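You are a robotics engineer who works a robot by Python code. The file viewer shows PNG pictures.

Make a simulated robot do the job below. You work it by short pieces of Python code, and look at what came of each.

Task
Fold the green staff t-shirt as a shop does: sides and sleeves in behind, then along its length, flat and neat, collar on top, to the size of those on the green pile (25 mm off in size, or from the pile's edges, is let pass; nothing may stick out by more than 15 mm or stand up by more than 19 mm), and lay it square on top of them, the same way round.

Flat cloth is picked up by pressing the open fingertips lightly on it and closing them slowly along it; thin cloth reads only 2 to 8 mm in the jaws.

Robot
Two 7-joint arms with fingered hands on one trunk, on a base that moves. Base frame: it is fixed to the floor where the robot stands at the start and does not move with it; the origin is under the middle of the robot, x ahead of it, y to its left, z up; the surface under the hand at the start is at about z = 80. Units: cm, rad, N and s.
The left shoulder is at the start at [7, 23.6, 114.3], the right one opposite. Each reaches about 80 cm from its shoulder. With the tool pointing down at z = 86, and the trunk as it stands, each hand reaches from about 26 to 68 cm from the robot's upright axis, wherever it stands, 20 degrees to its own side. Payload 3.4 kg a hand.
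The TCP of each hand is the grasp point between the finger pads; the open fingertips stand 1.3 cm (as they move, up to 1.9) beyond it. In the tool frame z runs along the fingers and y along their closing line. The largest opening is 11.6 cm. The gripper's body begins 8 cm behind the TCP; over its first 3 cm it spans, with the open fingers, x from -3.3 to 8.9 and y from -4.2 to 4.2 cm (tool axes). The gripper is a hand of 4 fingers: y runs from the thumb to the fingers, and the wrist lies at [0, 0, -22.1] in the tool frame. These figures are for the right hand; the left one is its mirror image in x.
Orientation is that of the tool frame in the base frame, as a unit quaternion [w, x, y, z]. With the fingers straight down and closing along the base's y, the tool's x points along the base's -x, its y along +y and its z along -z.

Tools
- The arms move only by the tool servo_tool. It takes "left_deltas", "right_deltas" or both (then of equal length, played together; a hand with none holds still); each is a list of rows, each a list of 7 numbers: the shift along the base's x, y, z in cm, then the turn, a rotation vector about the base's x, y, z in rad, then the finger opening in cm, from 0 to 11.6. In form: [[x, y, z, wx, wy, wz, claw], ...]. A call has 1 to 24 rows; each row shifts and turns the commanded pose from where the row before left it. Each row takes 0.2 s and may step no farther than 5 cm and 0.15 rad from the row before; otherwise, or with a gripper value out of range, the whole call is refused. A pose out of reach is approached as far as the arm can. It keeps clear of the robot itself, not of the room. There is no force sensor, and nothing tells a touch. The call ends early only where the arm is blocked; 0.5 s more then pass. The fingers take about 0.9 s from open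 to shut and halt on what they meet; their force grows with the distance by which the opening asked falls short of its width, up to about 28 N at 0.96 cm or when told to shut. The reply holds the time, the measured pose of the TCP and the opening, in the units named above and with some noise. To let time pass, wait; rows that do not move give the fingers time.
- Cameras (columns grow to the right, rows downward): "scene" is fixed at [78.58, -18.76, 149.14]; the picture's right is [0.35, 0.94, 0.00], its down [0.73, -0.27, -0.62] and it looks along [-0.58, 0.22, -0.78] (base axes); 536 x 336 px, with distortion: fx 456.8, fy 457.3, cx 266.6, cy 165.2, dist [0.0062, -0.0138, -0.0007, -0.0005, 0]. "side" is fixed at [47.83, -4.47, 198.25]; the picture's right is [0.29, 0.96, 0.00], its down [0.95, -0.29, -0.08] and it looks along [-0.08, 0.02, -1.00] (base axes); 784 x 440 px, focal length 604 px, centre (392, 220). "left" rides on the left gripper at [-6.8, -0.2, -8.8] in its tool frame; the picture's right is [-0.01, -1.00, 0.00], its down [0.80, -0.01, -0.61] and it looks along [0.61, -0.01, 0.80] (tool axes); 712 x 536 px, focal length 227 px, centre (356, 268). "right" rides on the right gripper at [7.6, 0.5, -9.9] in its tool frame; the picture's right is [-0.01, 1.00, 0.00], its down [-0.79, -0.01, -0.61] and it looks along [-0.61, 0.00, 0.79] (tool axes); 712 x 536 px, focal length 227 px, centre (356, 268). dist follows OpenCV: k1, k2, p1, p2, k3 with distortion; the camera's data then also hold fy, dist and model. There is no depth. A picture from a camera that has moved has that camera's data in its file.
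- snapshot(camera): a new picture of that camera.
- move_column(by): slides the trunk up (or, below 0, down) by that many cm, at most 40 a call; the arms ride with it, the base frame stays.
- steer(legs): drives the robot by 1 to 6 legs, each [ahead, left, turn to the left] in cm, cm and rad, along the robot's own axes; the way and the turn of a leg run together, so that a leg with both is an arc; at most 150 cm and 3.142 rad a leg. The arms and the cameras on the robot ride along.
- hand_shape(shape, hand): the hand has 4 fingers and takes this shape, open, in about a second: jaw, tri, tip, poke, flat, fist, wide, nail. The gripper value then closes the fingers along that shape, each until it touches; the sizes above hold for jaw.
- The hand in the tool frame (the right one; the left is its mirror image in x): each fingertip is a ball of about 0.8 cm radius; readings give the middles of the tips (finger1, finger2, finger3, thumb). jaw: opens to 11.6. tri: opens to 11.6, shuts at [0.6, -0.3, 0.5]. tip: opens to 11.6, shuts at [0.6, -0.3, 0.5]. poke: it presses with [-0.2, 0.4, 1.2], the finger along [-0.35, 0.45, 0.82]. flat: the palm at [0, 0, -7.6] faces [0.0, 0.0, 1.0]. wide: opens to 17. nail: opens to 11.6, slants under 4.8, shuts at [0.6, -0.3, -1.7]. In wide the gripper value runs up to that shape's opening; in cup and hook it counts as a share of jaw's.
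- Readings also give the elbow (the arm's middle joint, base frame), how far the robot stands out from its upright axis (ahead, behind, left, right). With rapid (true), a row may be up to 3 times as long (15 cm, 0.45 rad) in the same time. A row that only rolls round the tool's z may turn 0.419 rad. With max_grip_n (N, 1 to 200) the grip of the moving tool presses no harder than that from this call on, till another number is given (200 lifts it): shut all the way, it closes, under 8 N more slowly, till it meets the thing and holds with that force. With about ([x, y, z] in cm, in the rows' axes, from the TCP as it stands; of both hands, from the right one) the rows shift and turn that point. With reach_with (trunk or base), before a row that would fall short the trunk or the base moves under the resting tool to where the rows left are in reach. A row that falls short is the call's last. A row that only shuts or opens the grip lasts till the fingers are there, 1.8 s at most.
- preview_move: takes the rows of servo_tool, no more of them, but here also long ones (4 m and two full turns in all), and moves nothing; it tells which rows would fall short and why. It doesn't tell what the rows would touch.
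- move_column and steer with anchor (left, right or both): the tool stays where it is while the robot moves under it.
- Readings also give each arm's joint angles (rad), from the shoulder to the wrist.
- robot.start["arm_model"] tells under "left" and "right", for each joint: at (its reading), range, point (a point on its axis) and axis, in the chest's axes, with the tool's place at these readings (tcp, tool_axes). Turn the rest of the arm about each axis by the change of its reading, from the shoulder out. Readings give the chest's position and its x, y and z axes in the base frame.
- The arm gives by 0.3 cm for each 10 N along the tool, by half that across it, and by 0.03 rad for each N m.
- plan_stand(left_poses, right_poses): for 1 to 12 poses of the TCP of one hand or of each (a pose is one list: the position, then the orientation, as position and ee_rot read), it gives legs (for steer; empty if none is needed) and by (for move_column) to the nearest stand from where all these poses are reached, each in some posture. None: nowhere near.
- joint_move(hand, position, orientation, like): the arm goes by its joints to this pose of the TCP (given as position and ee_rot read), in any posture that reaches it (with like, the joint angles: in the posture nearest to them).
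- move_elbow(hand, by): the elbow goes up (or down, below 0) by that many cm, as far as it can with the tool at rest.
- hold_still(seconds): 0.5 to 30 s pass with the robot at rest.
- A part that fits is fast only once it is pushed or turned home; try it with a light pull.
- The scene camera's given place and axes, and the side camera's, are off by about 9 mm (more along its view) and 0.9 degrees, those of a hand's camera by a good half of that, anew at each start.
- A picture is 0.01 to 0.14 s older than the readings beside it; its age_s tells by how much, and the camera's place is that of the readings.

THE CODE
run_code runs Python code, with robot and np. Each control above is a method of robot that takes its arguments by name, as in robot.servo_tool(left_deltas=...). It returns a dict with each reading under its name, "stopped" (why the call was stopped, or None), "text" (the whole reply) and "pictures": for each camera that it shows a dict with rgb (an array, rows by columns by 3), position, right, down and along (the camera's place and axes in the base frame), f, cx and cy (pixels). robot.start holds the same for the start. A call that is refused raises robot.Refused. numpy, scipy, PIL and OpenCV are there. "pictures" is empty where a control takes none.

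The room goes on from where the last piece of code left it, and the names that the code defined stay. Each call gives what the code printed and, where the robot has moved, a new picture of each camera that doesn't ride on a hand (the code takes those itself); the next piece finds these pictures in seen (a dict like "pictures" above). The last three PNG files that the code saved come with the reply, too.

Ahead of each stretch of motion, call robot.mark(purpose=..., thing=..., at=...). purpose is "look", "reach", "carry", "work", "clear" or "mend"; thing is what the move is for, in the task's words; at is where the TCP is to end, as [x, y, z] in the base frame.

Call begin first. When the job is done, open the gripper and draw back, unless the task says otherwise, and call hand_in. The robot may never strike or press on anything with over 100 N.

Request:
begin()

```text
The code runs in /workdir/runs/start0.
time_s: 0.0
left_position: [38.72, 13.83, 110.53]
left_ee_rot: [0.0, 0.0, 1.0, 0.0]
left_width: 11.59
left_shape: jaw
left_fingertips: [[-1.88, 6.61, 0.51], [1.89, 6.59, 0.43], [1.97, -6.56, 0.47], [-1.88, -6.62, 0.48]]
left_joint angles: [1.772, 0.721, -1.196, 1.927, -1.232, 1.979, -0.264]
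left_elbow: [28.7, 39.7, 119.8]
right_position: [36.57, -18.76, 111.33]
right_ee_rot: [-0.001, 0.0, 1.0, 0.0]
right_width: 11.59
right_shape: jaw
right_fingertips: [[1.88, 6.55, 0.48], [-1.95, 6.56, 0.53], [-1.87, -6.64, 0.46], [1.95, -6.58, 0.54]]
right_joint angles: [-0.131, 2.559, 0.56, 2.032, -0.576, 1.361, 2.286]
right_elbow: [12.5, -37.4, 137.5]
trunk travel left (down, up): [-65.0, 29.0]
robot x, y, heading: [0.26, 0.27, -0.001]
stands out: [48.0, 26.0, 47.0, 45.0]
chest position: [0.25, -0.01, 114.33]
chest axes: [[1.0, 0.0, -0.0022], [0.0, 1.0, 0.0], [0.0022, 0.0, 1.0]]
at 0 s; pictures: scene, side
```

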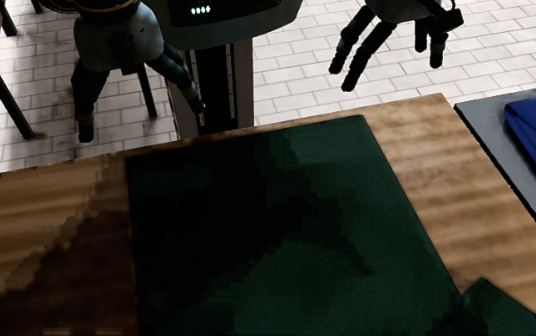

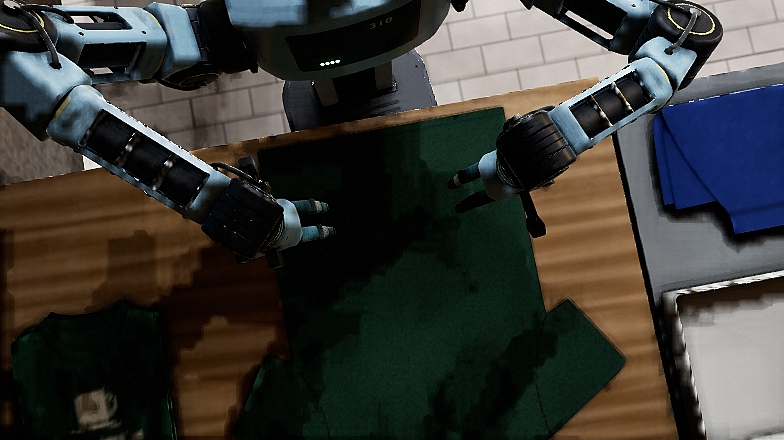

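```python
import numpy as np, cv2
from PIL import Image
print(robot.start.keys())
for k,v in robot.start.items():
    if k not in('pictures','text'): print(k,v)
P={}
for c in ['scene','side','left','right']:
    r=robot.snapshot(camera=c)
    p=r['pictures'][c]
    P[c]=p
    print(c,{k:v for k,v in p.items() if k!='rgb'})
def save(p,name,g=0.55,s=2):
    im=(255*(p['rgb']/255.)**g).astype(np.uint8)
    im=cv2.resize(im,None,fx=s,fy=s,interpolation=cv2.INTER_CUBIC)
    Image.fromarray(im).save(name)
save(P['side'],'side.png');save(P['left'],'left.png');save(P['right'],'right.png')
```

```text
dict_keys(['stopped', 'text', 'time_s', 'left_position', 'left_ee_rot', 'left_width', 'left_shape', 'left_fingertips', 'left_joint angles', 'left_elbow', 'right_position', 'right_ee_rot', 'right_width', 'right_shape', 'right_fingertips', 'right_joint angles', 'right_elbow', 'trunk travel left (down, up)', 'robot x, y, heading', 'stands out', 'chest position', 'chest axes', 'pictures', 'arm_model'])
stopped None
time_s 0.0
left_position [38.72, 13.83, 110.53]
left_ee_rot [0.0, 0.0, 1.0, 0.0]
left_width 11.59
left_shape jaw
left_fingertips [[-1.88, 6.61, 0.51], [1.89, 6.59, 0.43], [1.97, -6.56, 0.47], [-1.88, -6.62, 0.48]]
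left_joint angles [1.772, 0.721, -1.196, 1.927, -1.232, 1.979, -0.264]
left_elbow [28.7, 39.7, 119.8]
right_position [36.57, -18.76, 111.33]
right_ee_rot [-0.001, 0.0, 1.0, 0.0]
right_width 11.59
right_shape jaw
right_fingertips [[1.88, 6.55, 0.48], [-1.95, 6.56, 0.53], [-1.87, -6.64, 0.46], [1.95, -6.58, 0.54]]
right_joint angles [-0.131, 2.559, 0.56, 2.032, -0.576, 1.361, 2.286]
right_elbow [12.5, -37.4, 137.5]
trunk travel left (down, up) [-65.0, 29.0]
robot x, y, heading [0.26, 0.27, -0.001]
stands out [48.0, 26.0, 47.0, 45.0]
chest position [0.25, -0.01, 114.33]
chest axes [[1.0, 0.0, -0.0022], [0.0, 1.0, 0.0], [0.0022, 0.0, 1.0]]
arm_model {'left': {'at': [1.77081, 0.72082, -1.19642, 1.92754, -1.2315, 1.97903, -0.26407], 'range': [[-1.15192, 2.96706], [-0.40143, 2.56563], [-2.56563, 2.56563], [0.03491, 2.51327], [-2.86234, 2.86234], [-2.00713, 2.00713], [-3.00197, 3.00197]], 'point': [[6.75, 16.92, 0.02], [6.75, 23.61, 0.02], [12.79, 29.03, 1.26], [28.39, 39.66, 5.53], [33.21, 32.13, 10.29], [38.12, 13.85, 18.52], [38.15, 13.85, 13.02]], 'axis': [[0.0, -1.0, 0.0], [-0.2008, 0.0, 0.9796], [-0.736, -0.66, -0.1508], [0.4234, -0.2748, -0.8633], [-0.2381, 0.8857, -0.3987], [0.9652, 0.2615, 0.0046], [-0.0049, 0.0006, 1.0]], 'slides': [False, False, False, False, False, False, False], 'tcp': [38.23, 13.84, -3.63], 'tool_axes': [[-1.0, -0.0005, -0.0049], [-0.0005, 1.0, -0.0006], [0.0049, -0.0006, -1.0]]}, 'right': {'at': [-0.13107, 2.55883, 0.5606, 2.03121, -0.57544, 1.36171, 2.2869], 'range': [[-1.15192, 2.96706], [-0.40143, 2.56563], [-2.56563, 2.56563], [0.03491, 2.51327], [-2.86234, 2.86234], [-2.00713, 2.00713], [-3.00197, 3.00197]], 'point': [[6.75, -16.91, 0.02], [6.75, -23.6, 0.03], [7.63, -28.12, 6.82], [12.2, -37.38, 23.19], [20.76, -31.99, 23.55], [36.0, -18.74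, 19.31], [36.02, -18.74, 13.81]], 'axis': [[0.0, -1.0, 0.0], [-0.9917, 0.0, 0.1285], [0.1073, -0.5502, 0.8281], [-0.4673, 0.7072, 0.5305], [0.7385, 0.6422, -0.2056], [-0.6566, 0.7542, -0.0025], [0.0032, -0.0006, -1.0]], 'slides': [False, False, False, False, False, False, False], 'tcp': [36.07, -18.75, -2.83], 'tool_axes': [[-1.0, -0.0002, -0.0032], [-0.0002, 1.0, -0.0006], [0.0032, -0.0006, -1.0]]}}
scene {'position': array([ 78.58, -18.76, 149.14]), 'right': array([0.3501, 0.9367, 0.    ]), 'down': array([ 0.7349, -0.2747, -0.62  ]), 'along': array([-0.5808,  0.2171, -0.7846]), 'f': 456.8, 'cx': 266.6, 'cy': 165.2, 'fy': 457.3, 'dist': array([ 0.0062, -0.0138, -0.0007, -0.0005,  0.    ]), 'model': 'radial', 'age_s': 0.052}
side {'position': array([ 47.83,  -4.47, 198.25]), 'right': array([0.2904, 0.9569, 0.    ]), 'down': array([ 0.9539, -0.2895, -0.0796]), 'along': array([-0.0762,  0.0231, -0.9968]), 'f': 604.4, 'cx': 392.0, 'cy': 220.0, 'age_s': 0.034}
left {'position': array([ 45.42,  13.69, 119.51]), 'right': array([ 8.7e-03, -1.0e+00, -5.0e-04]), 'down': array([-0.7953, -0.0072,  0.6061]), 'along': array([-0.6062, -0.0049, -0.7953]), 'f': 227.0, 'cx': 356.0, 'cy': 268.0, 'age_s': 0.027}
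right {'position': array([ 29.14, -18.21, 121.27]), 'right': array([0.0086, 1.    , 0.0011]), 'down': array([ 0.7959, -0.0074,  0.6053]), 'along': array([ 0.6053, -0.0044, -0.796 ]), 'f': 227.0, 'cx': 356.0, 'cy': 268.0, 'age_s': 0.047}
at 0 s; pictures: side.png, left.png, right.png
```

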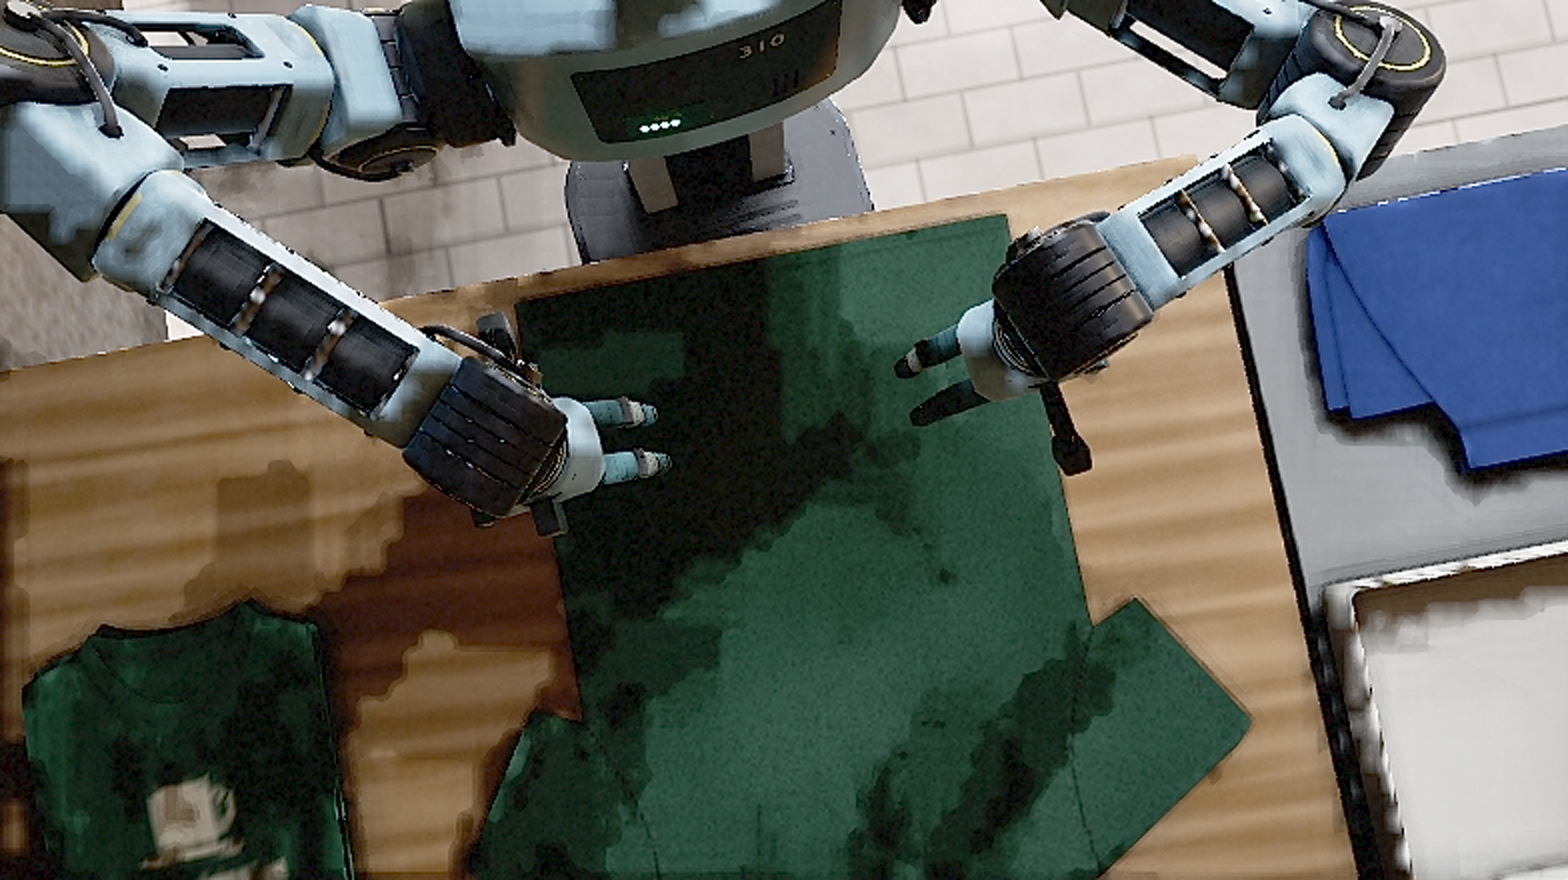

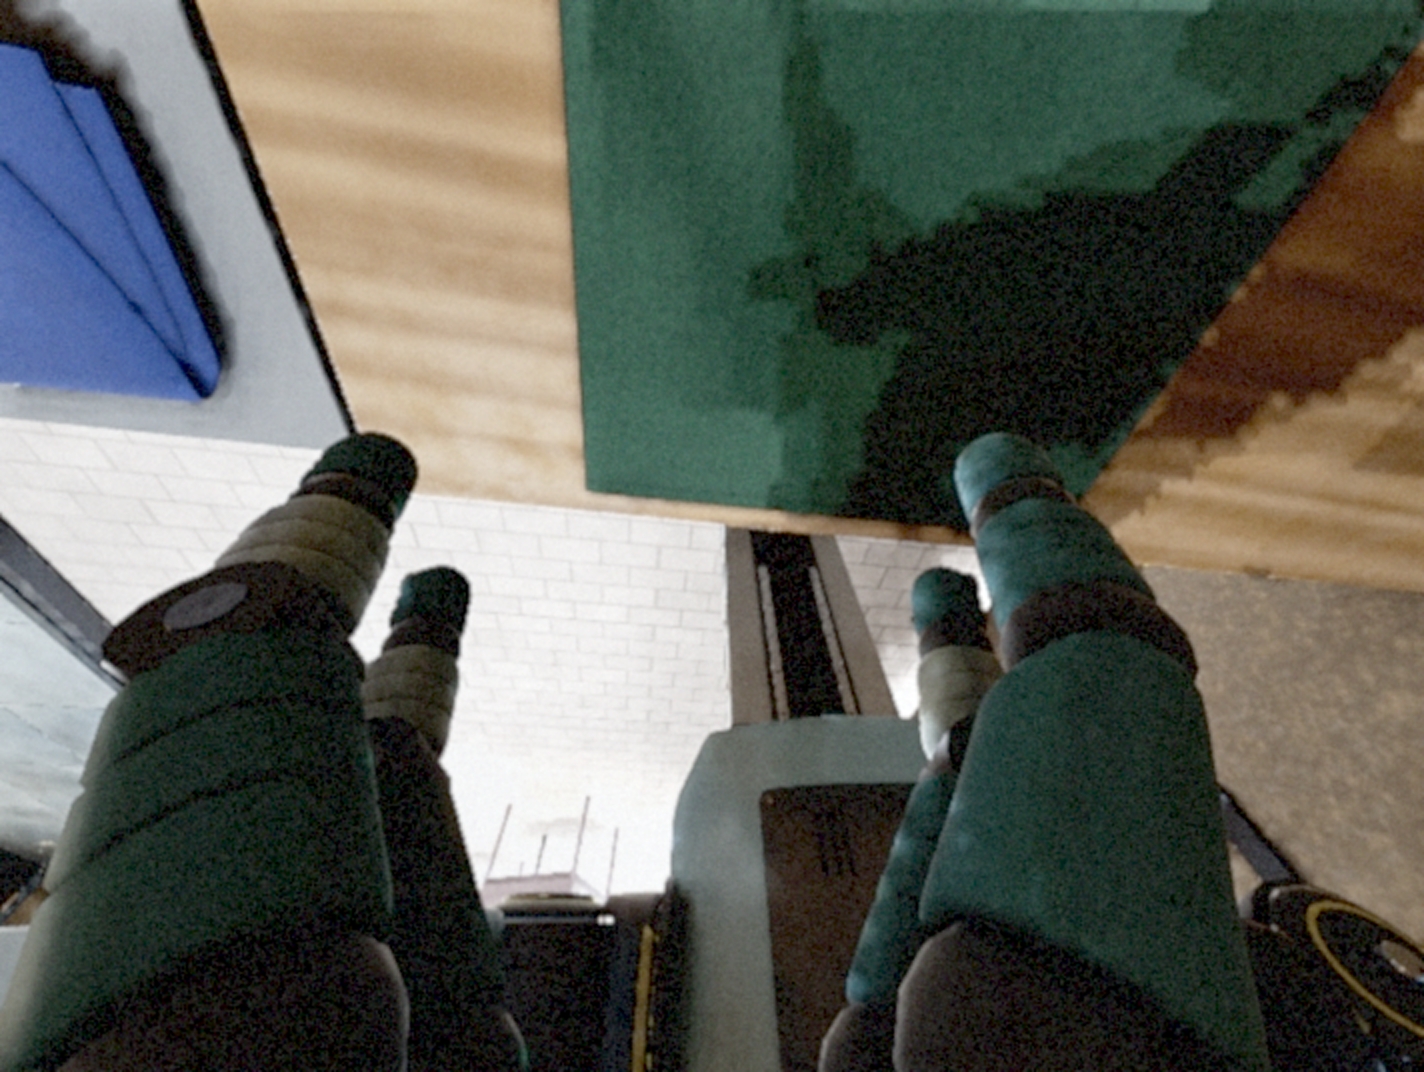

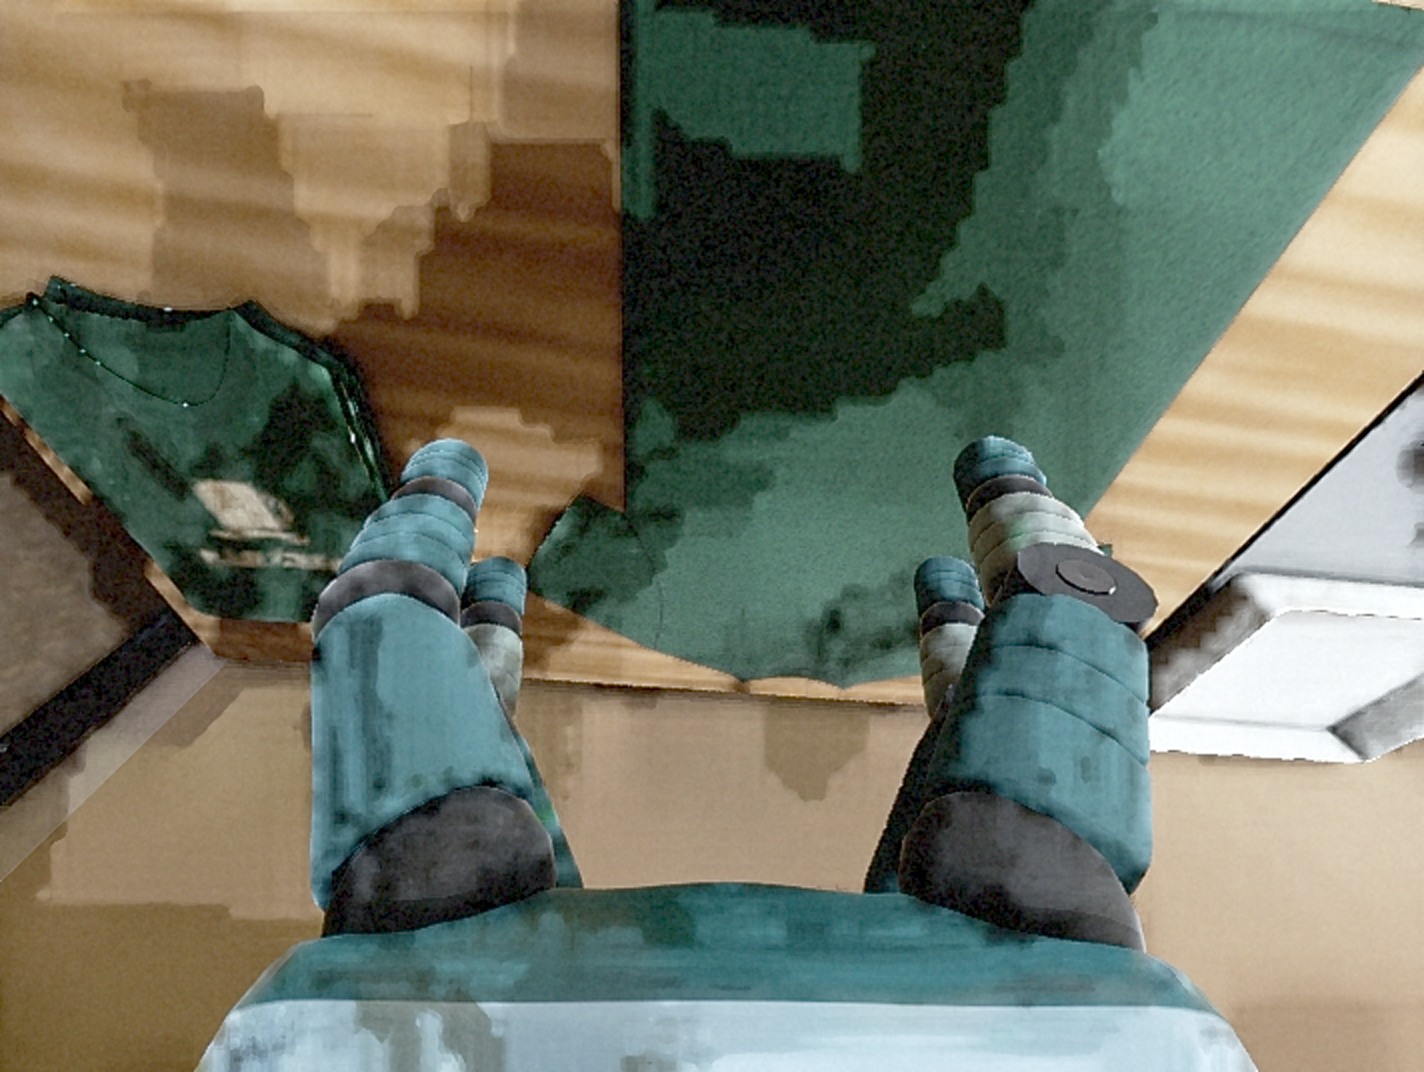

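```python
def proj(p,X):
    X=np.asarray(X,float); d=X-p['position']
    z=d@p['along']; x=d@p['right']/z; y=d@p['down']/z
    if 'dist' in p:
        k1,k2,p1,p2,k3=p['dist']; r2=x*x+y*y; k=1+k1*r2+k2*r2**2+k3*r2**3
        x,y=x*k+2*p1*x*y+p2*(r2+2*x*x), y*k+p1*(r2+2*y*y)+2*p2*x*y
    u=p['f']*x+p['cx']; v=p.get('fy',p['f'])*y+p['cy']
    u=np.where(z>0,u,-1e4)
    return np.stack([u,v],-1)
def ray(p,u,v):
    x=(u-p['cx'])/p['f']; y=(v-p['cy'])/p.get('fy',p['f'])
    if 'dist' in p:
        q=cv2.undistortPoints(np.array([[[x,y]]],float),np.eye(3),np.array(p['dist']))[0,0]; x,y=q
    return p['along']+x*p['right']+y*p['down']
def hit(p,u,v,z=80):
    d=ray(p,u,v); return p['position']+d*(z-p['position'][2])/d[2]
def ortho(p,z=80,xr=(10,105),yr=(-85,55),s=10,g=0.55,grid=True,name=None):
    # up = +x, left = +y
    xs=xr[1]-(np.arange(int((xr[1]-xr[0])*s))+.0)/s; ys=yr[1]-(np.arange(int((yr[1]-yr[0])*s))+.0)/s
    Y,X=np.meshgrid(ys,xs); uv=proj(p,np.stack([X,Y,np.full_like(X,z)],-1)).astype(np.float32)
    im=(255*(p['rgb']/255.)**g).astype(np.uint8)
    o=cv2.remap(im,uv[...,0],uv[...,1],cv2.INTER_CUBIC)
    if grid:
        o2=o.copy()
        st=10 if s<14 else 5
        for x in range(int(np.ceil(xr[0]/st))*st,int(xr[1])+1,st):
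            r=int(round((xr[1]-x)*s)); cv2.line(o2,(0,r),(o.shape[1],r),(255,255,0),1); cv2.putText(o,str(x),(2,r-2),0,0.5,(255,60,60),2);cv2.putText(o2,str(x),(2,r-2),0,0.5,(255,60,60),2)
        for y in range(int(np.ceil(yr[0]/st))*st,int(yr[1])+1,st):
            c=int(round((yr[1]-y)*s)); cv2.line(o2,(c,0),(c,o.shape[0]),(255,255,0),1); cv2.putText(o,str(y),(c+2,14),0,0.5,(255,60,60),2);cv2.putText(o2,str(y),(c+2,14),0,0.5,(255,60,60),2)
        o=cv2.addWeighted(o,0.7,o2,0.3,0)
    if name: Image.fromarray(o).save(name)
    return o
ortho(P['side'],name='o_side.png');ortho(P['right'],name='o_right.png');ortho(P['scene'],name='o_scene.png')
```

```text
at 0 s; pictures: o_side.png, o_right.png, o_scene.png
```

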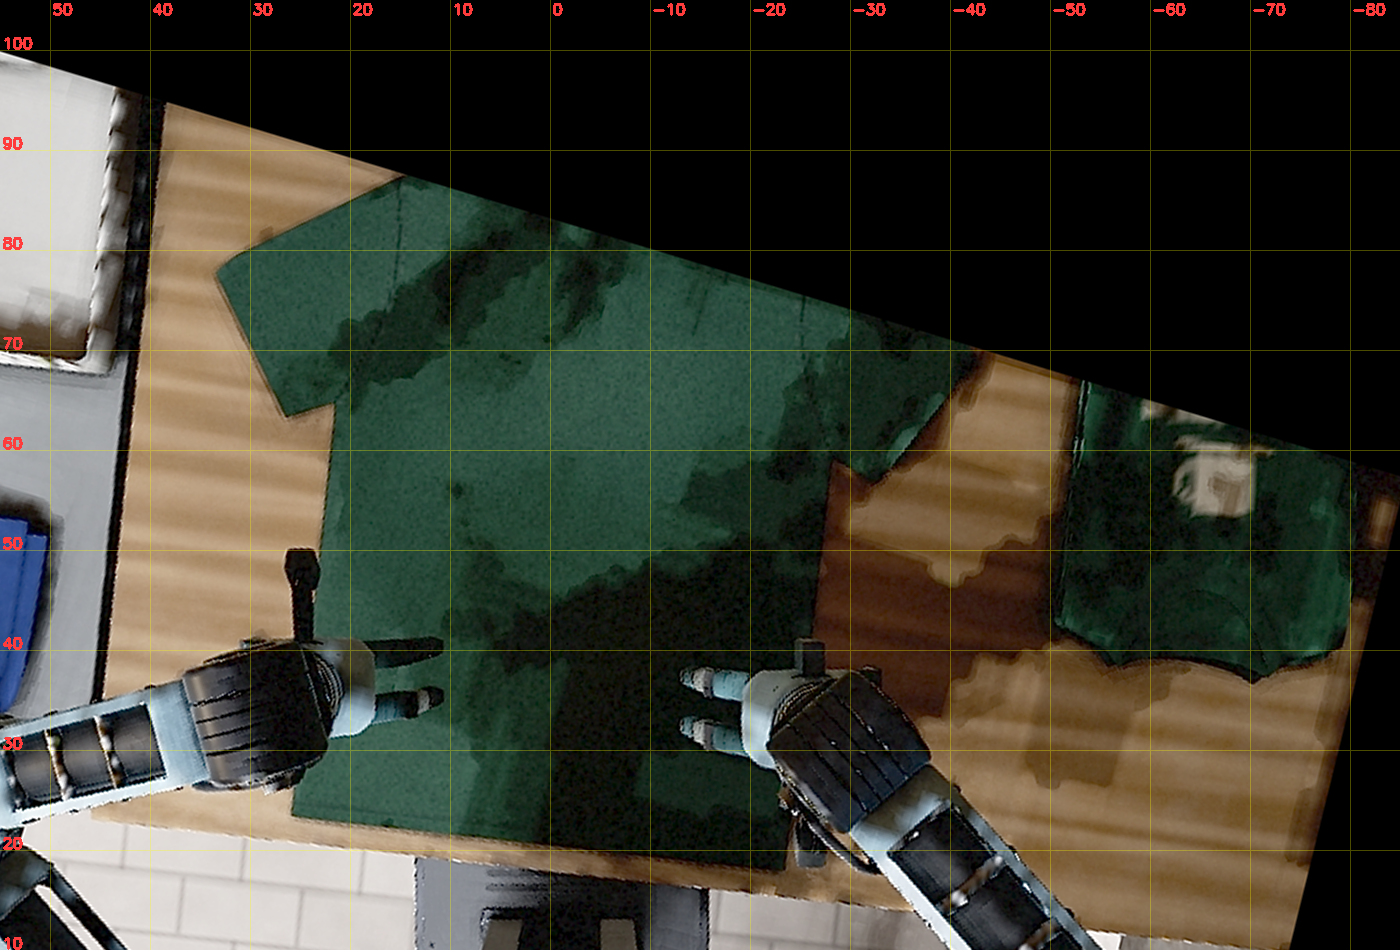

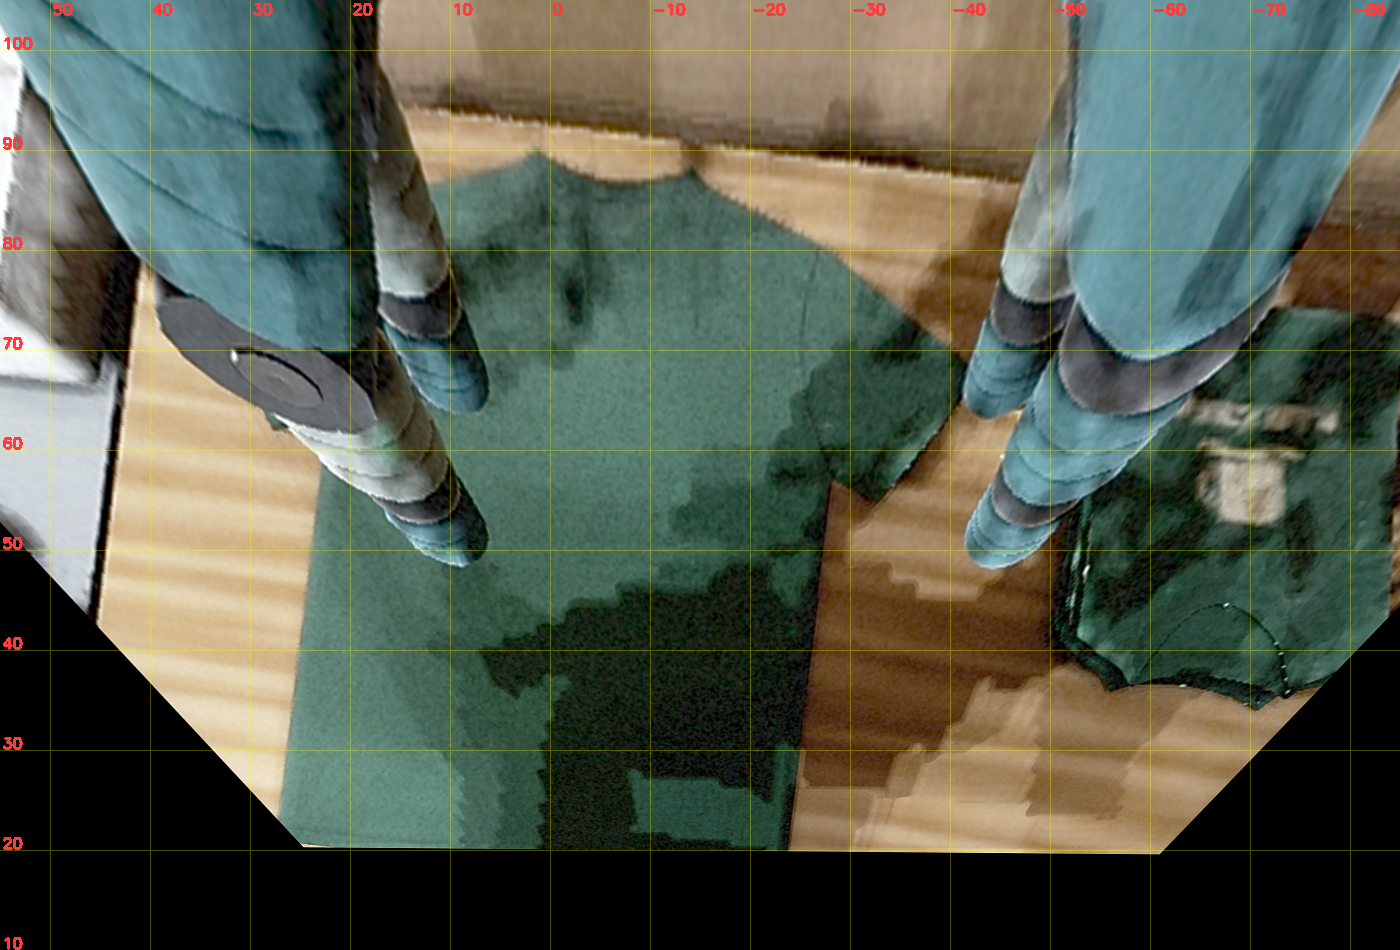

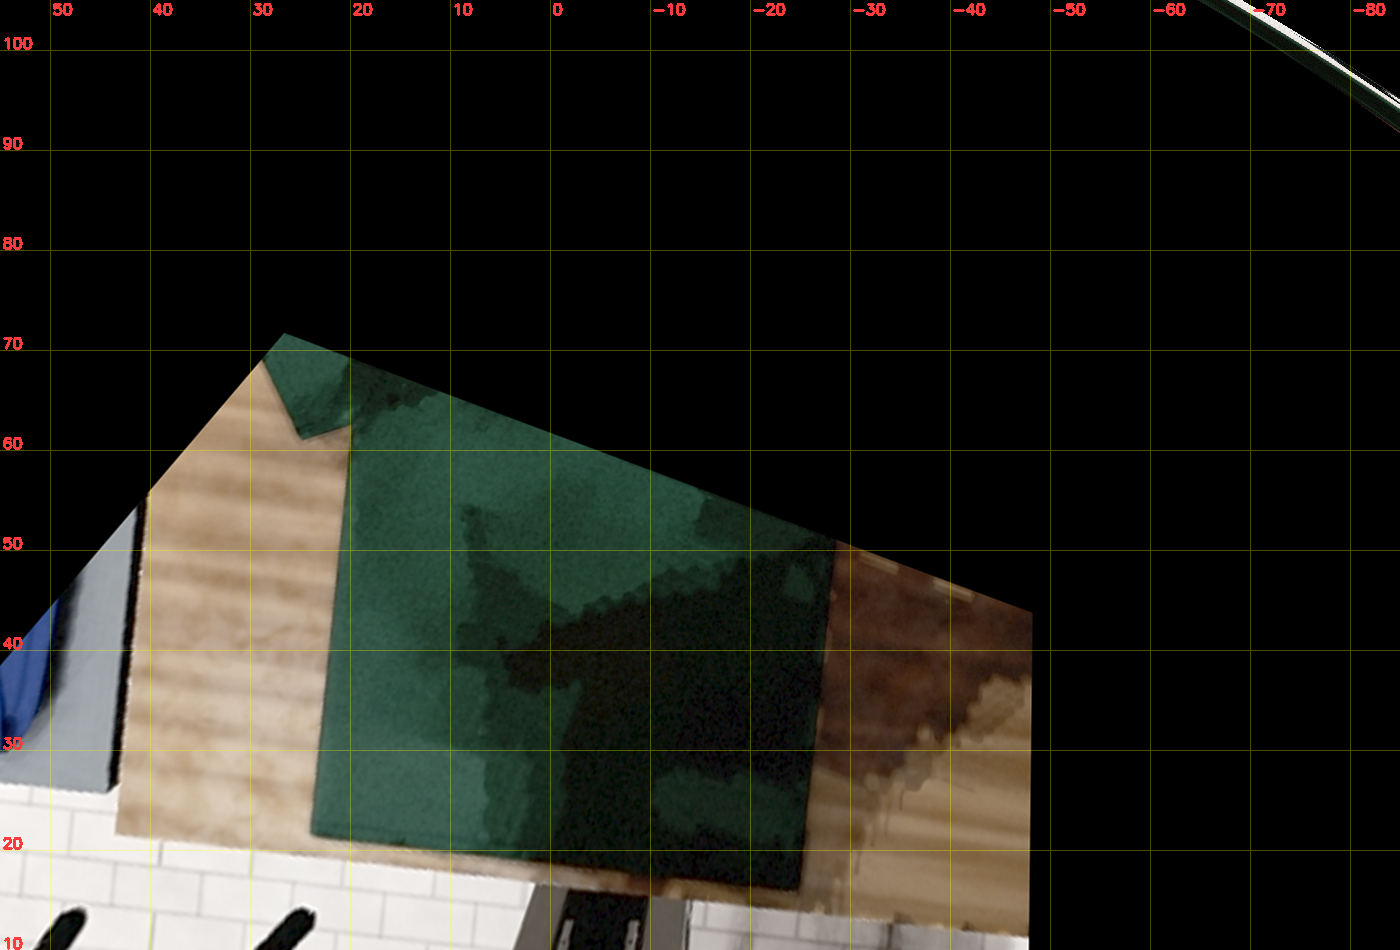

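```python
def snap(c,n=6):
    ims=[]
    for i in range(n):
        r=robot.snapshot(camera=c); p=dict(r['pictures'][c]); ims.append(p['rgb'].astype(np.float32))
    p['rgb']=np.mean(ims,0); p['read']={k:v for k,v in r.items() if k not in('pictures','text')}
    return p
P0={c:snap(c,8) for c in ['scene','side','left','right']}
def crop(p,box,s=4,g=0.55,name=None,step=20,gain=1.0):
    x0,y0,x1,y1=box
    im=np.clip(255*(gain*p['rgb']/255.)**g,0,255).astype(np.uint8)
    M=np.array([[1/s,0,x0],[0,1/s,y0]],float)
    o=cv2.warpAffine(im,M,(int((x1-x0)*s),int((y1-y0)*s)),flags=cv2.INTER_CUBIC|cv2.WARP_INVERSE_MAP)
    for x in range((x0//step+1)*step,x1,step):
        cv2.line(o,(int((x-x0)*s),0),(int((x-x0)*s),8),(255,255,0),1); cv2.putText(o,str(x),(int((x-x0)*s)-12,20),0,0.4,(255,255,0),1)
    for y in range((y0//step+1)*step,y1,step):
        cv2.line(o,(0,int((y-y0)*s)),(8,int((y-y0)*s)),(255,255,0),1); cv2.putText(o,str(y),(10,int((y-y0)*s)+4),0,0.4,(255,255,0),1)
    if name: Image.fromarray(o).save(name)
    return o
crop(P0['right'],(0,120,240,350),5,0.5,'a.png'); crop(P0['side'],(0,280,240,440),6,0.45,'b.png'); crop(P0['scene'],(0,0,536,336),3,0.45,'c.png')
print(P0['right']['read']['time_s'])
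```

```text
Traceback (most recent call last):
  File "code3", line 21, in <module>
    print(P0['right']['read']['time_s'])
          ~~~~~~~~~~~~~~~~~~~^^^^^^^^^^
KeyError: 'time_s'
at 0 s; pictures: a.png, b.png, c.png
```

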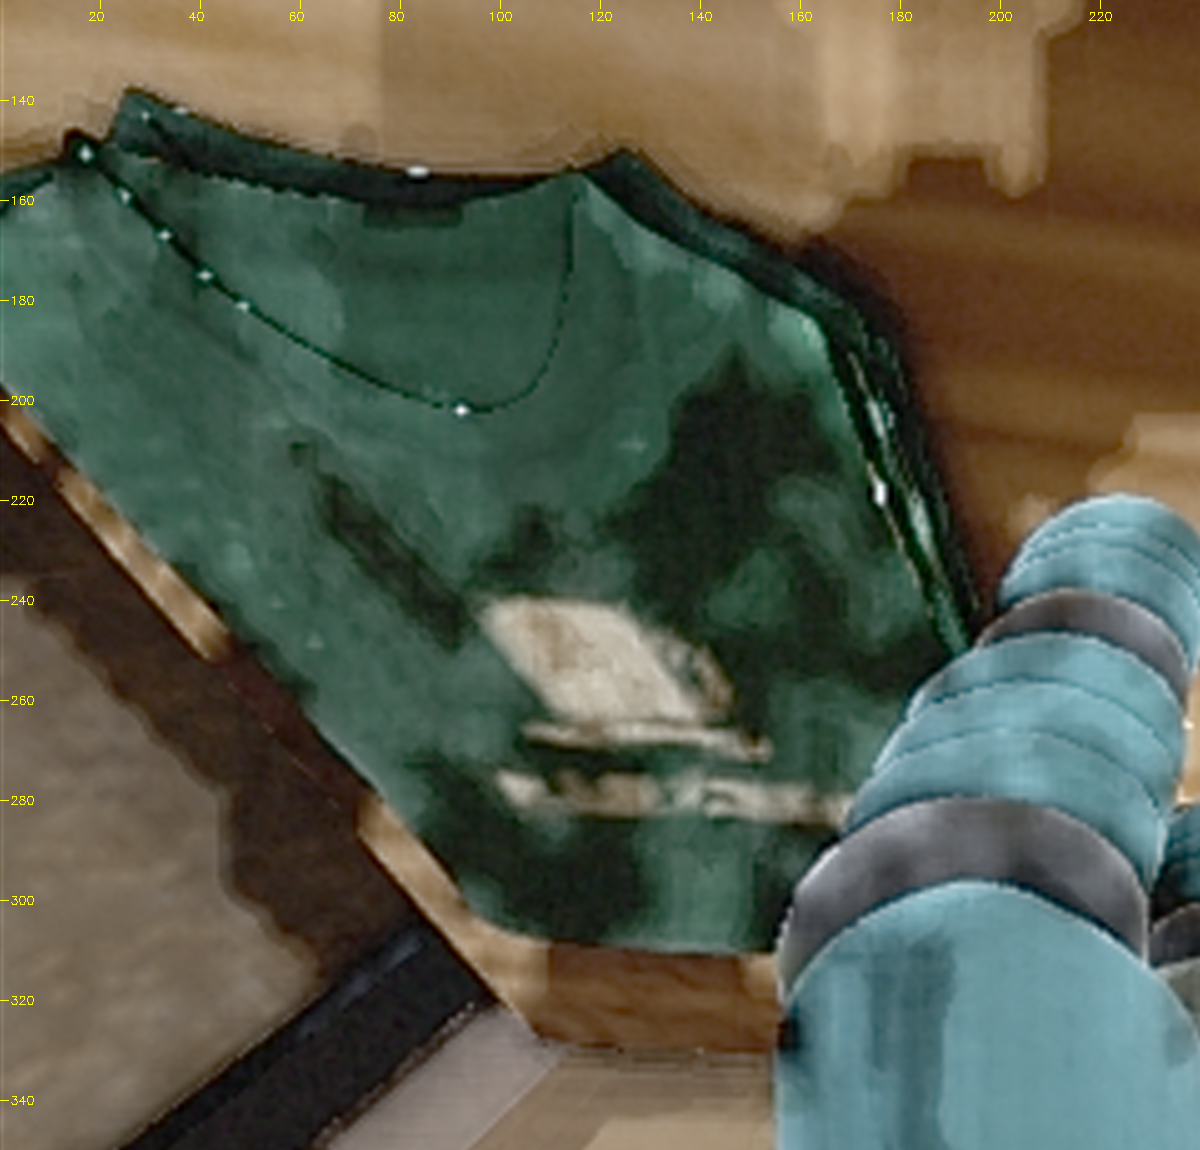

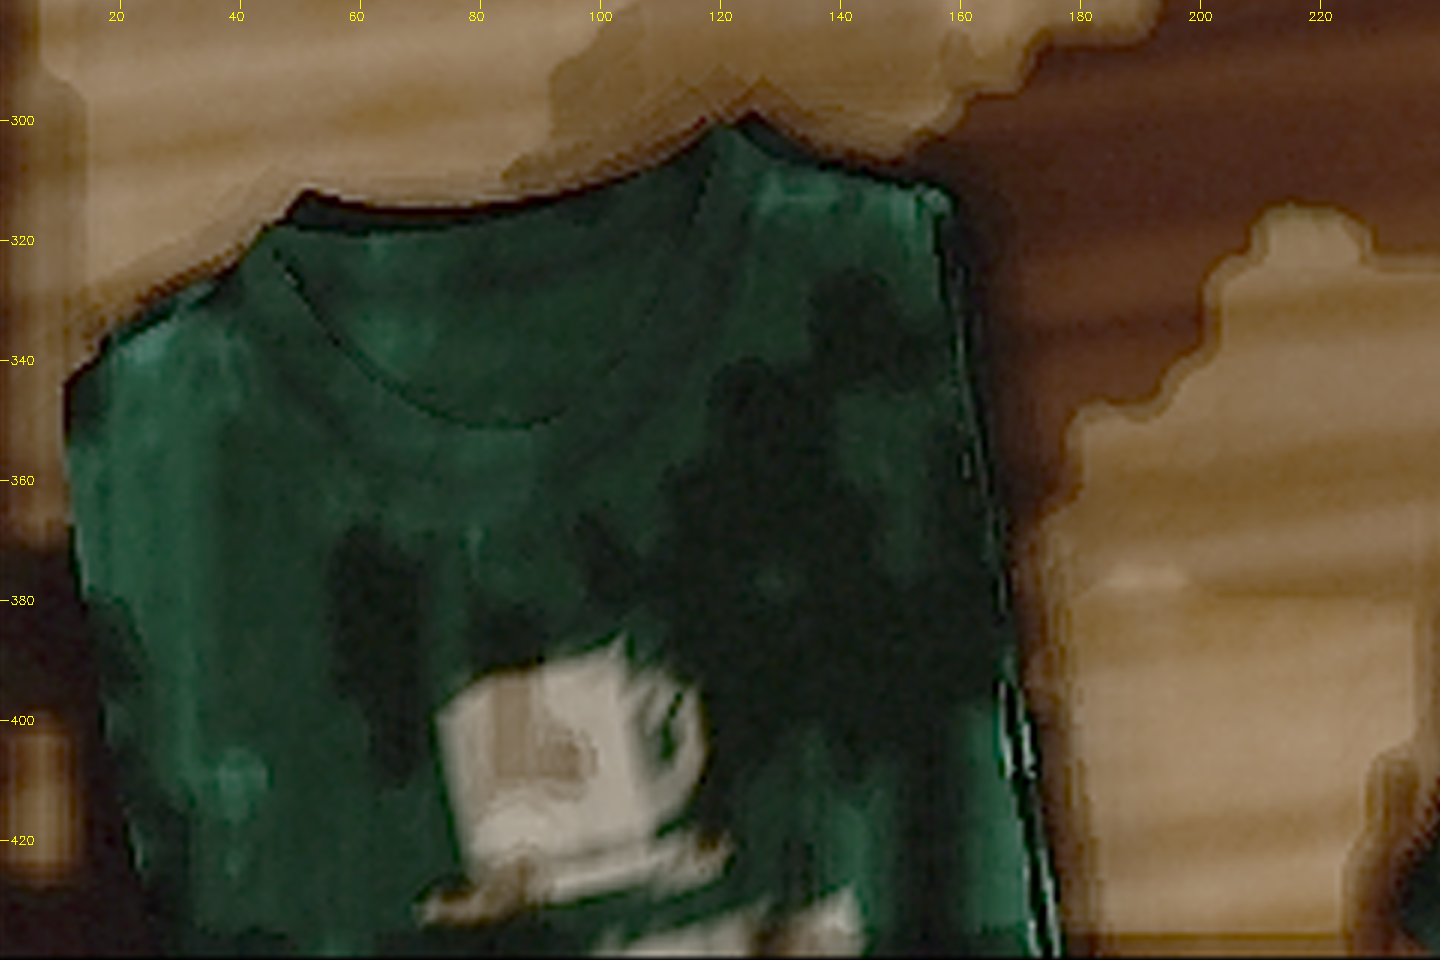

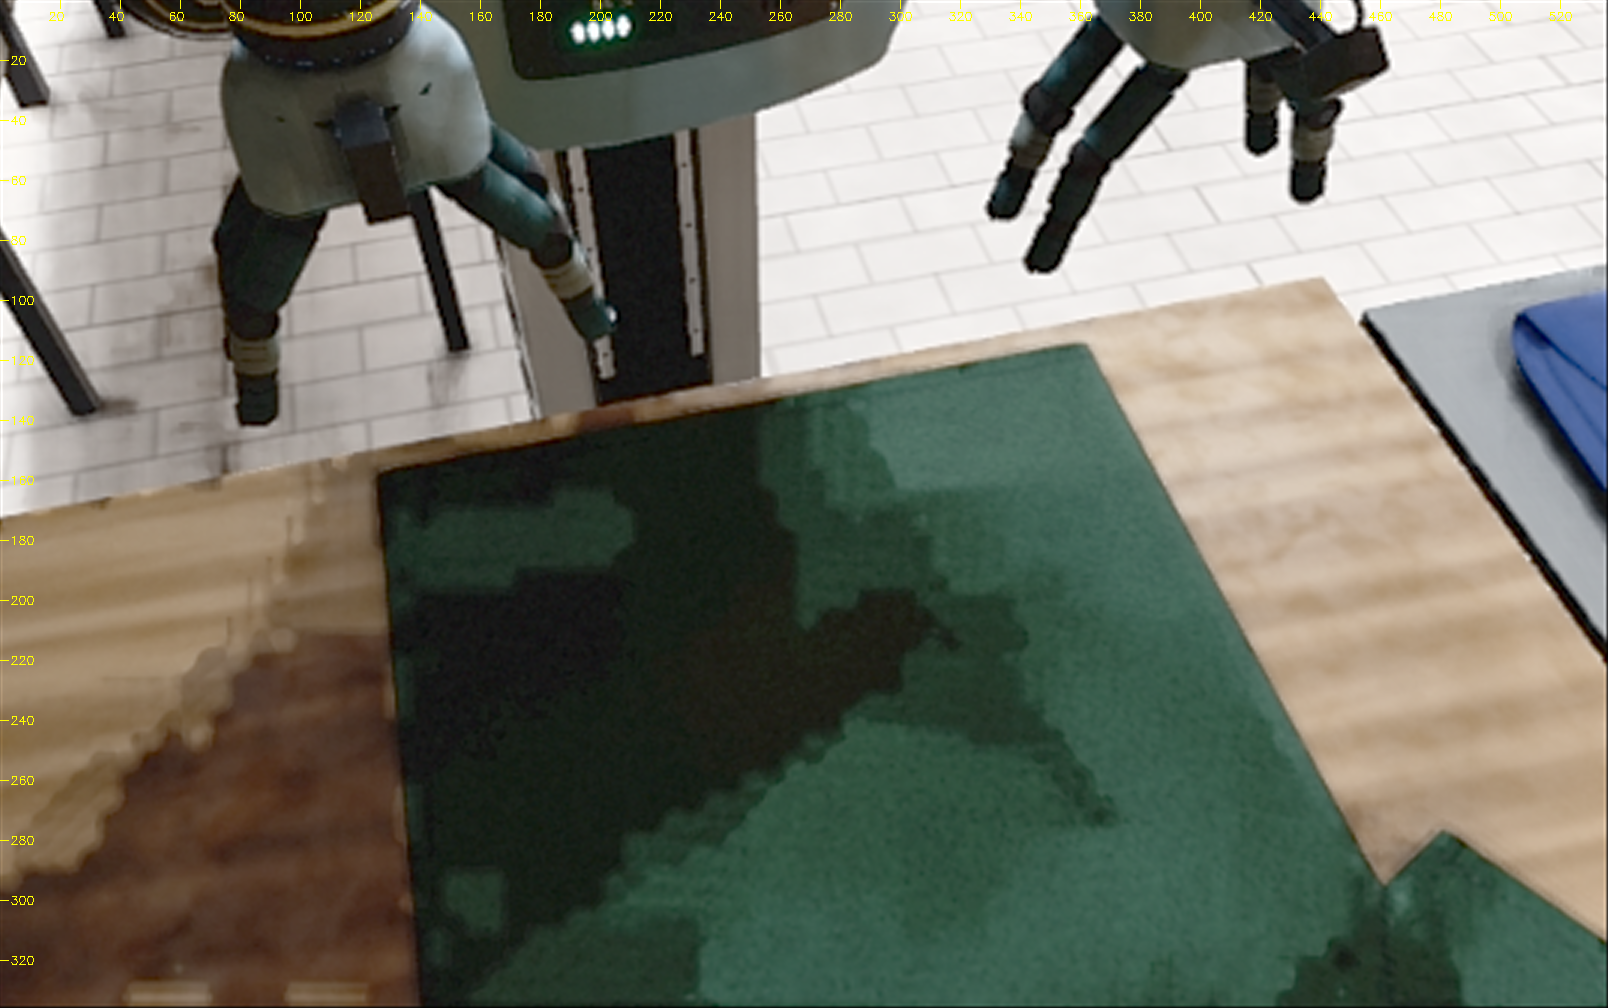

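```python
def tiles(p,pts,name,h=14,s=10,g=0.5,nc=5):
    T=[]
    for (u,v) in pts:
        o=crop(p,(u-h,v-h,u+h,v+h),s,g,step=5); c=h*s
        cv2.drawMarker(o,(c,c),(255,0,0),cv2.MARKER_CROSS,10,1); T.append(o)
    while len(T)%nc: T.append(np.zeros_like(T[0]))
    Image.fromarray(np.vstack([np.hstack(T[i:i+nc]) for i in range(0,len(T),nc)])).save(name)
tiles(P0['side'],[(503,107),(258,151),(546,313),(569,298),(626,360),(291,360),(268,354),(598,77),(321,205),(328,231),(454,183),(462,207),(120,301),(45,318),(82,351)],'a.png')
tiles(P0['right'],[(312,255),(291,246),(263,292),(371,340),(422,343),(109,329),(222,238),(497,238),(248,292),(474,292),(115,155),(15,147),(93,202),(555,272),(700,14)],'b.png')
tiles(P0['left'],[(293,245),(182,238),(502,238),(218,300),(473,298),(545,245),(690,30)],'c.png')
for uv in [(28,136),(153,116),(12,34),(38,11)]: print(hit(P0['scene'],*uv,0))
```

```text
[-83.55513202 -69.58551862   0.        ]
[-76.53670548 -15.87509116   0.        ]
[-163.63144955  -74.15314309    0.        ]
[-181.11690631  -59.77561507    0.        ]
at 0 s; pictures: a.png, b.png, c.png
```

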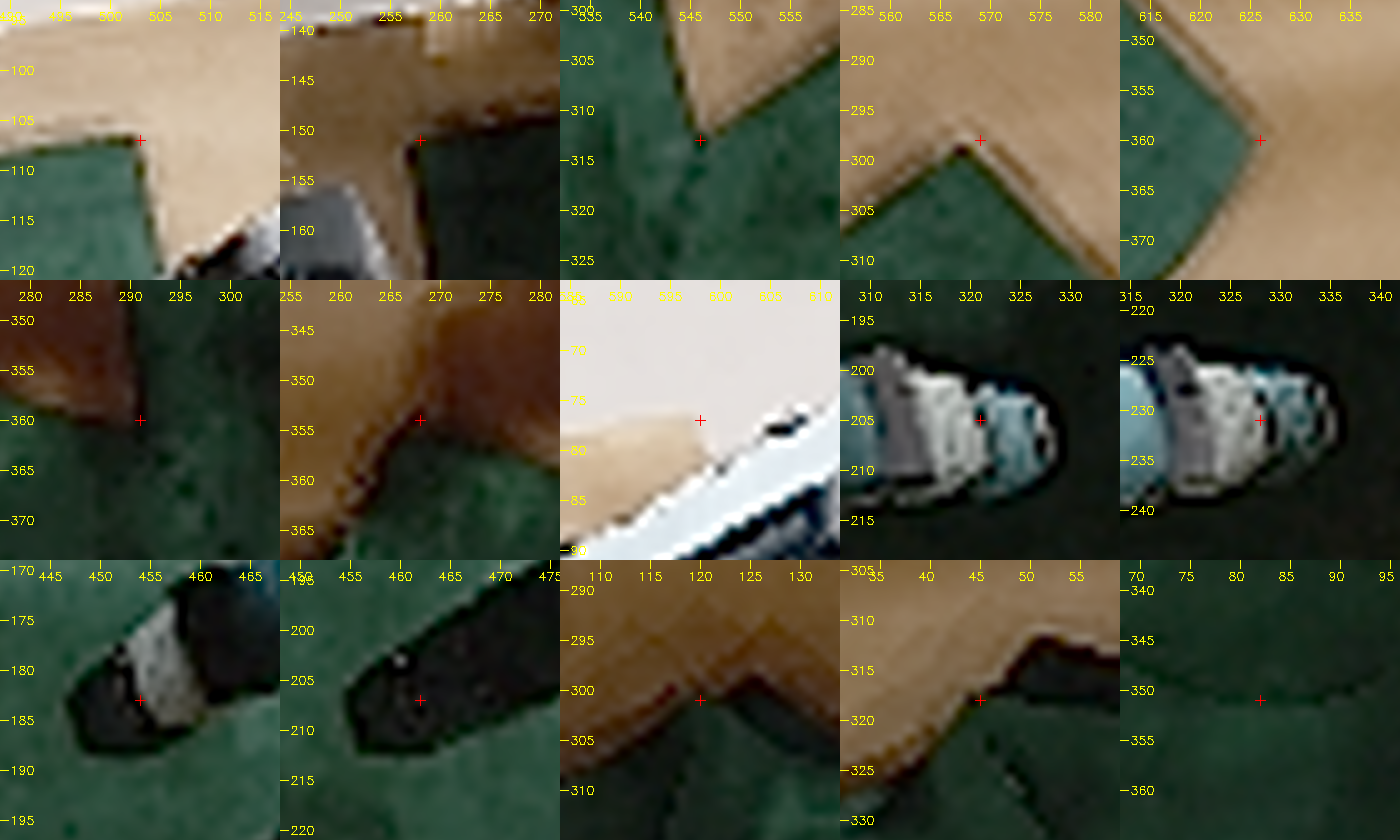

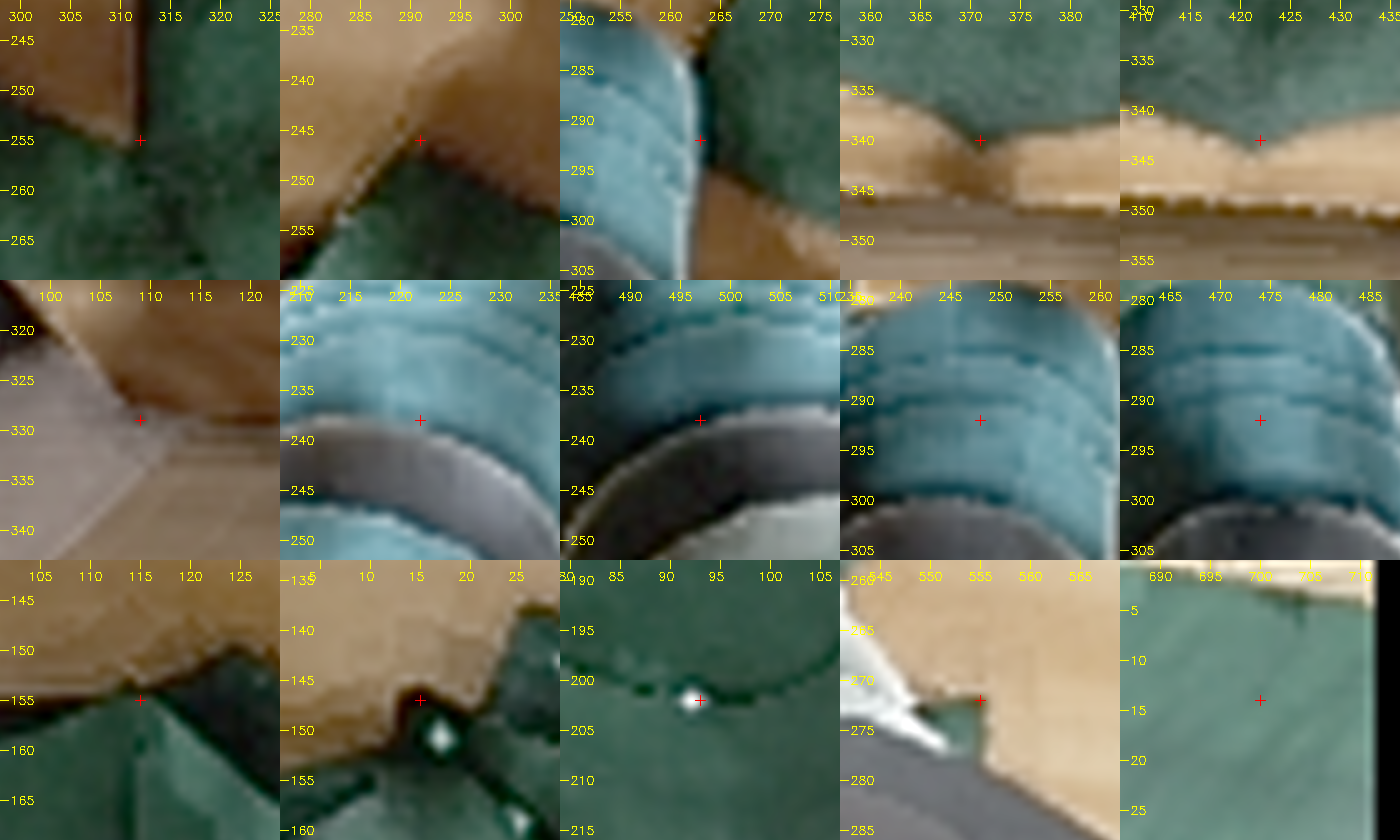

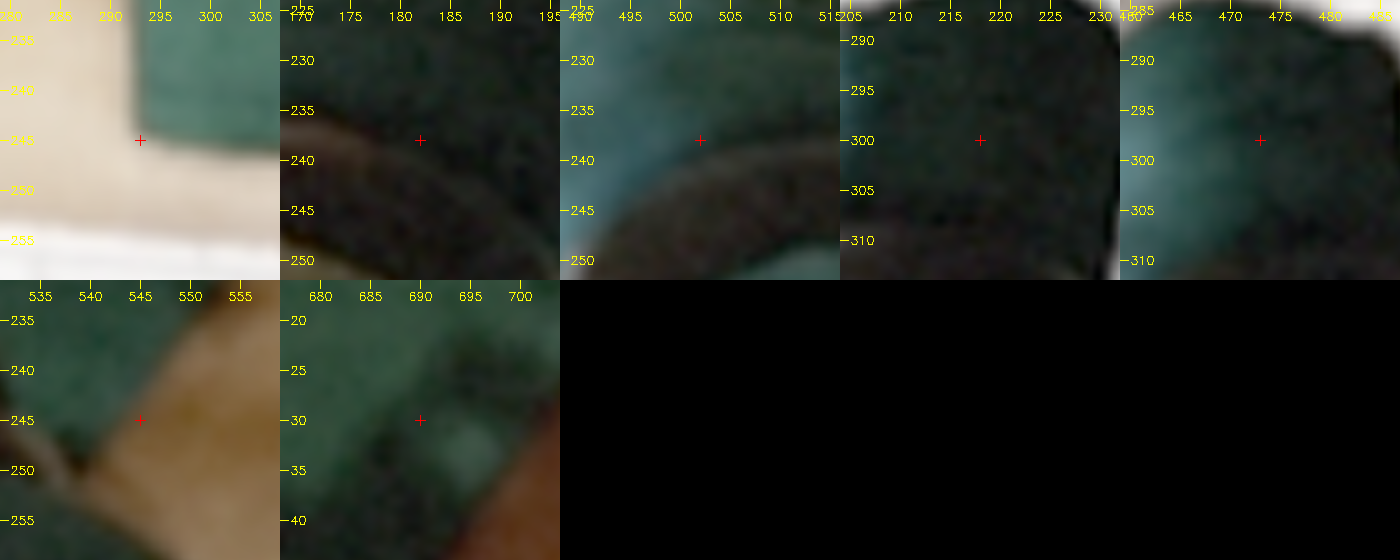

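```python
from scipy.spatial.transform import Rotation as Rot
def Rq(q): return Rot.from_quat([q[1],q[2],q[3],q[0]])
def tips(rd,h):
    return np.array(rd[h+'_position'])+Rq(rd[h+'_ee_rot']).apply(np.array(rd[h+'_fingertips']))
S=robot.start
print(P0['right']['read'].keys())
def tiptiles(p,T,h,s,g=0.45):
    out=[]
    for X in T:
        u,v=proj(p,X); r=0.8*p['f']/((X-p['position'])@p['along'])
        u0,v0=int(round(u)),int(round(v))
        o=crop(p,(u0-h,v0-h,u0+h,v0+h),s,g,step=10)
        # true sphere outline
        d=X-p['position']; L=np.linalg.norm(d); d/=L; a=np.cross(d,[0,0.3,1]);a/=np.linalg.norm(a);b=np.cross(d,a)
        for t in np.linspace(0,6.28,40):
            q=proj(p,X+0.8*(np.cos(t)*a+np.sin(t)*b)); cv2.circle(o,(int((q[0]-u0+h)*s),int((q[1]-v0+h)*s)),1,(255,0,0),-1)
        print(np.round([u,v,r],1)); out.append(o)
    return out
TL,TR=tips(S,'left'),tips(S,'right')
a=tiptiles(P0['left'],TL,35,5);b=tiptiles(P0['right'],TR,35,5)
Image.fromarray(np.vstack([np.hstack(a),np.hstack(b)])).save('a.png')
a=tiptiles(P0['scene'],TL,25,7);b=tiptiles(P0['scene'],TR,25,7)
Image.fromarray(np.vstack([np.hstack(a),np.hstack(b)])).save('b.png')
a=tiptiles(P0['side'],TL,25,7);b=tiptiles(P0['side'],TR,25,7)
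Image.fromarray(np.vstack([np.hstack(a),np.hstack(b)])).save('c.png')
```

```text
dict_keys(['stopped', 'taken'])
[208.4 225.2  17.4]
[234.1 287.4  14.3]
[468.6 289.5  14.2]
[495.6 227.8  17.3]
[473.9 230.3  15.6]
[454.7 285.5  13. ]
[240.  286.8  13. ]
[218.2 230.6  15.5]
[441.3  57.4   6. ]
[425.8  40.7   5.8]
[340.  62.   6.]
[352.9  80.4   6.3]
[192.5  82.3   6.4]
[200.8 102.8   6.7]
[ 87.9 130.3   7. ]
[ 84.6 108.3   6.7]
[539.5 171.9   5.4]
[531.6 147.7   5.4]
[446.4 172.8   5.4]
[453.8 197.8   5.4]
[314.9 197.1   5.5]
[322.4 222.2   5.5]
[234.5 248.1   5.5]
[227.9 222.8   5.5]
at 0 s; pictures: a.png, b.png, c.png
```

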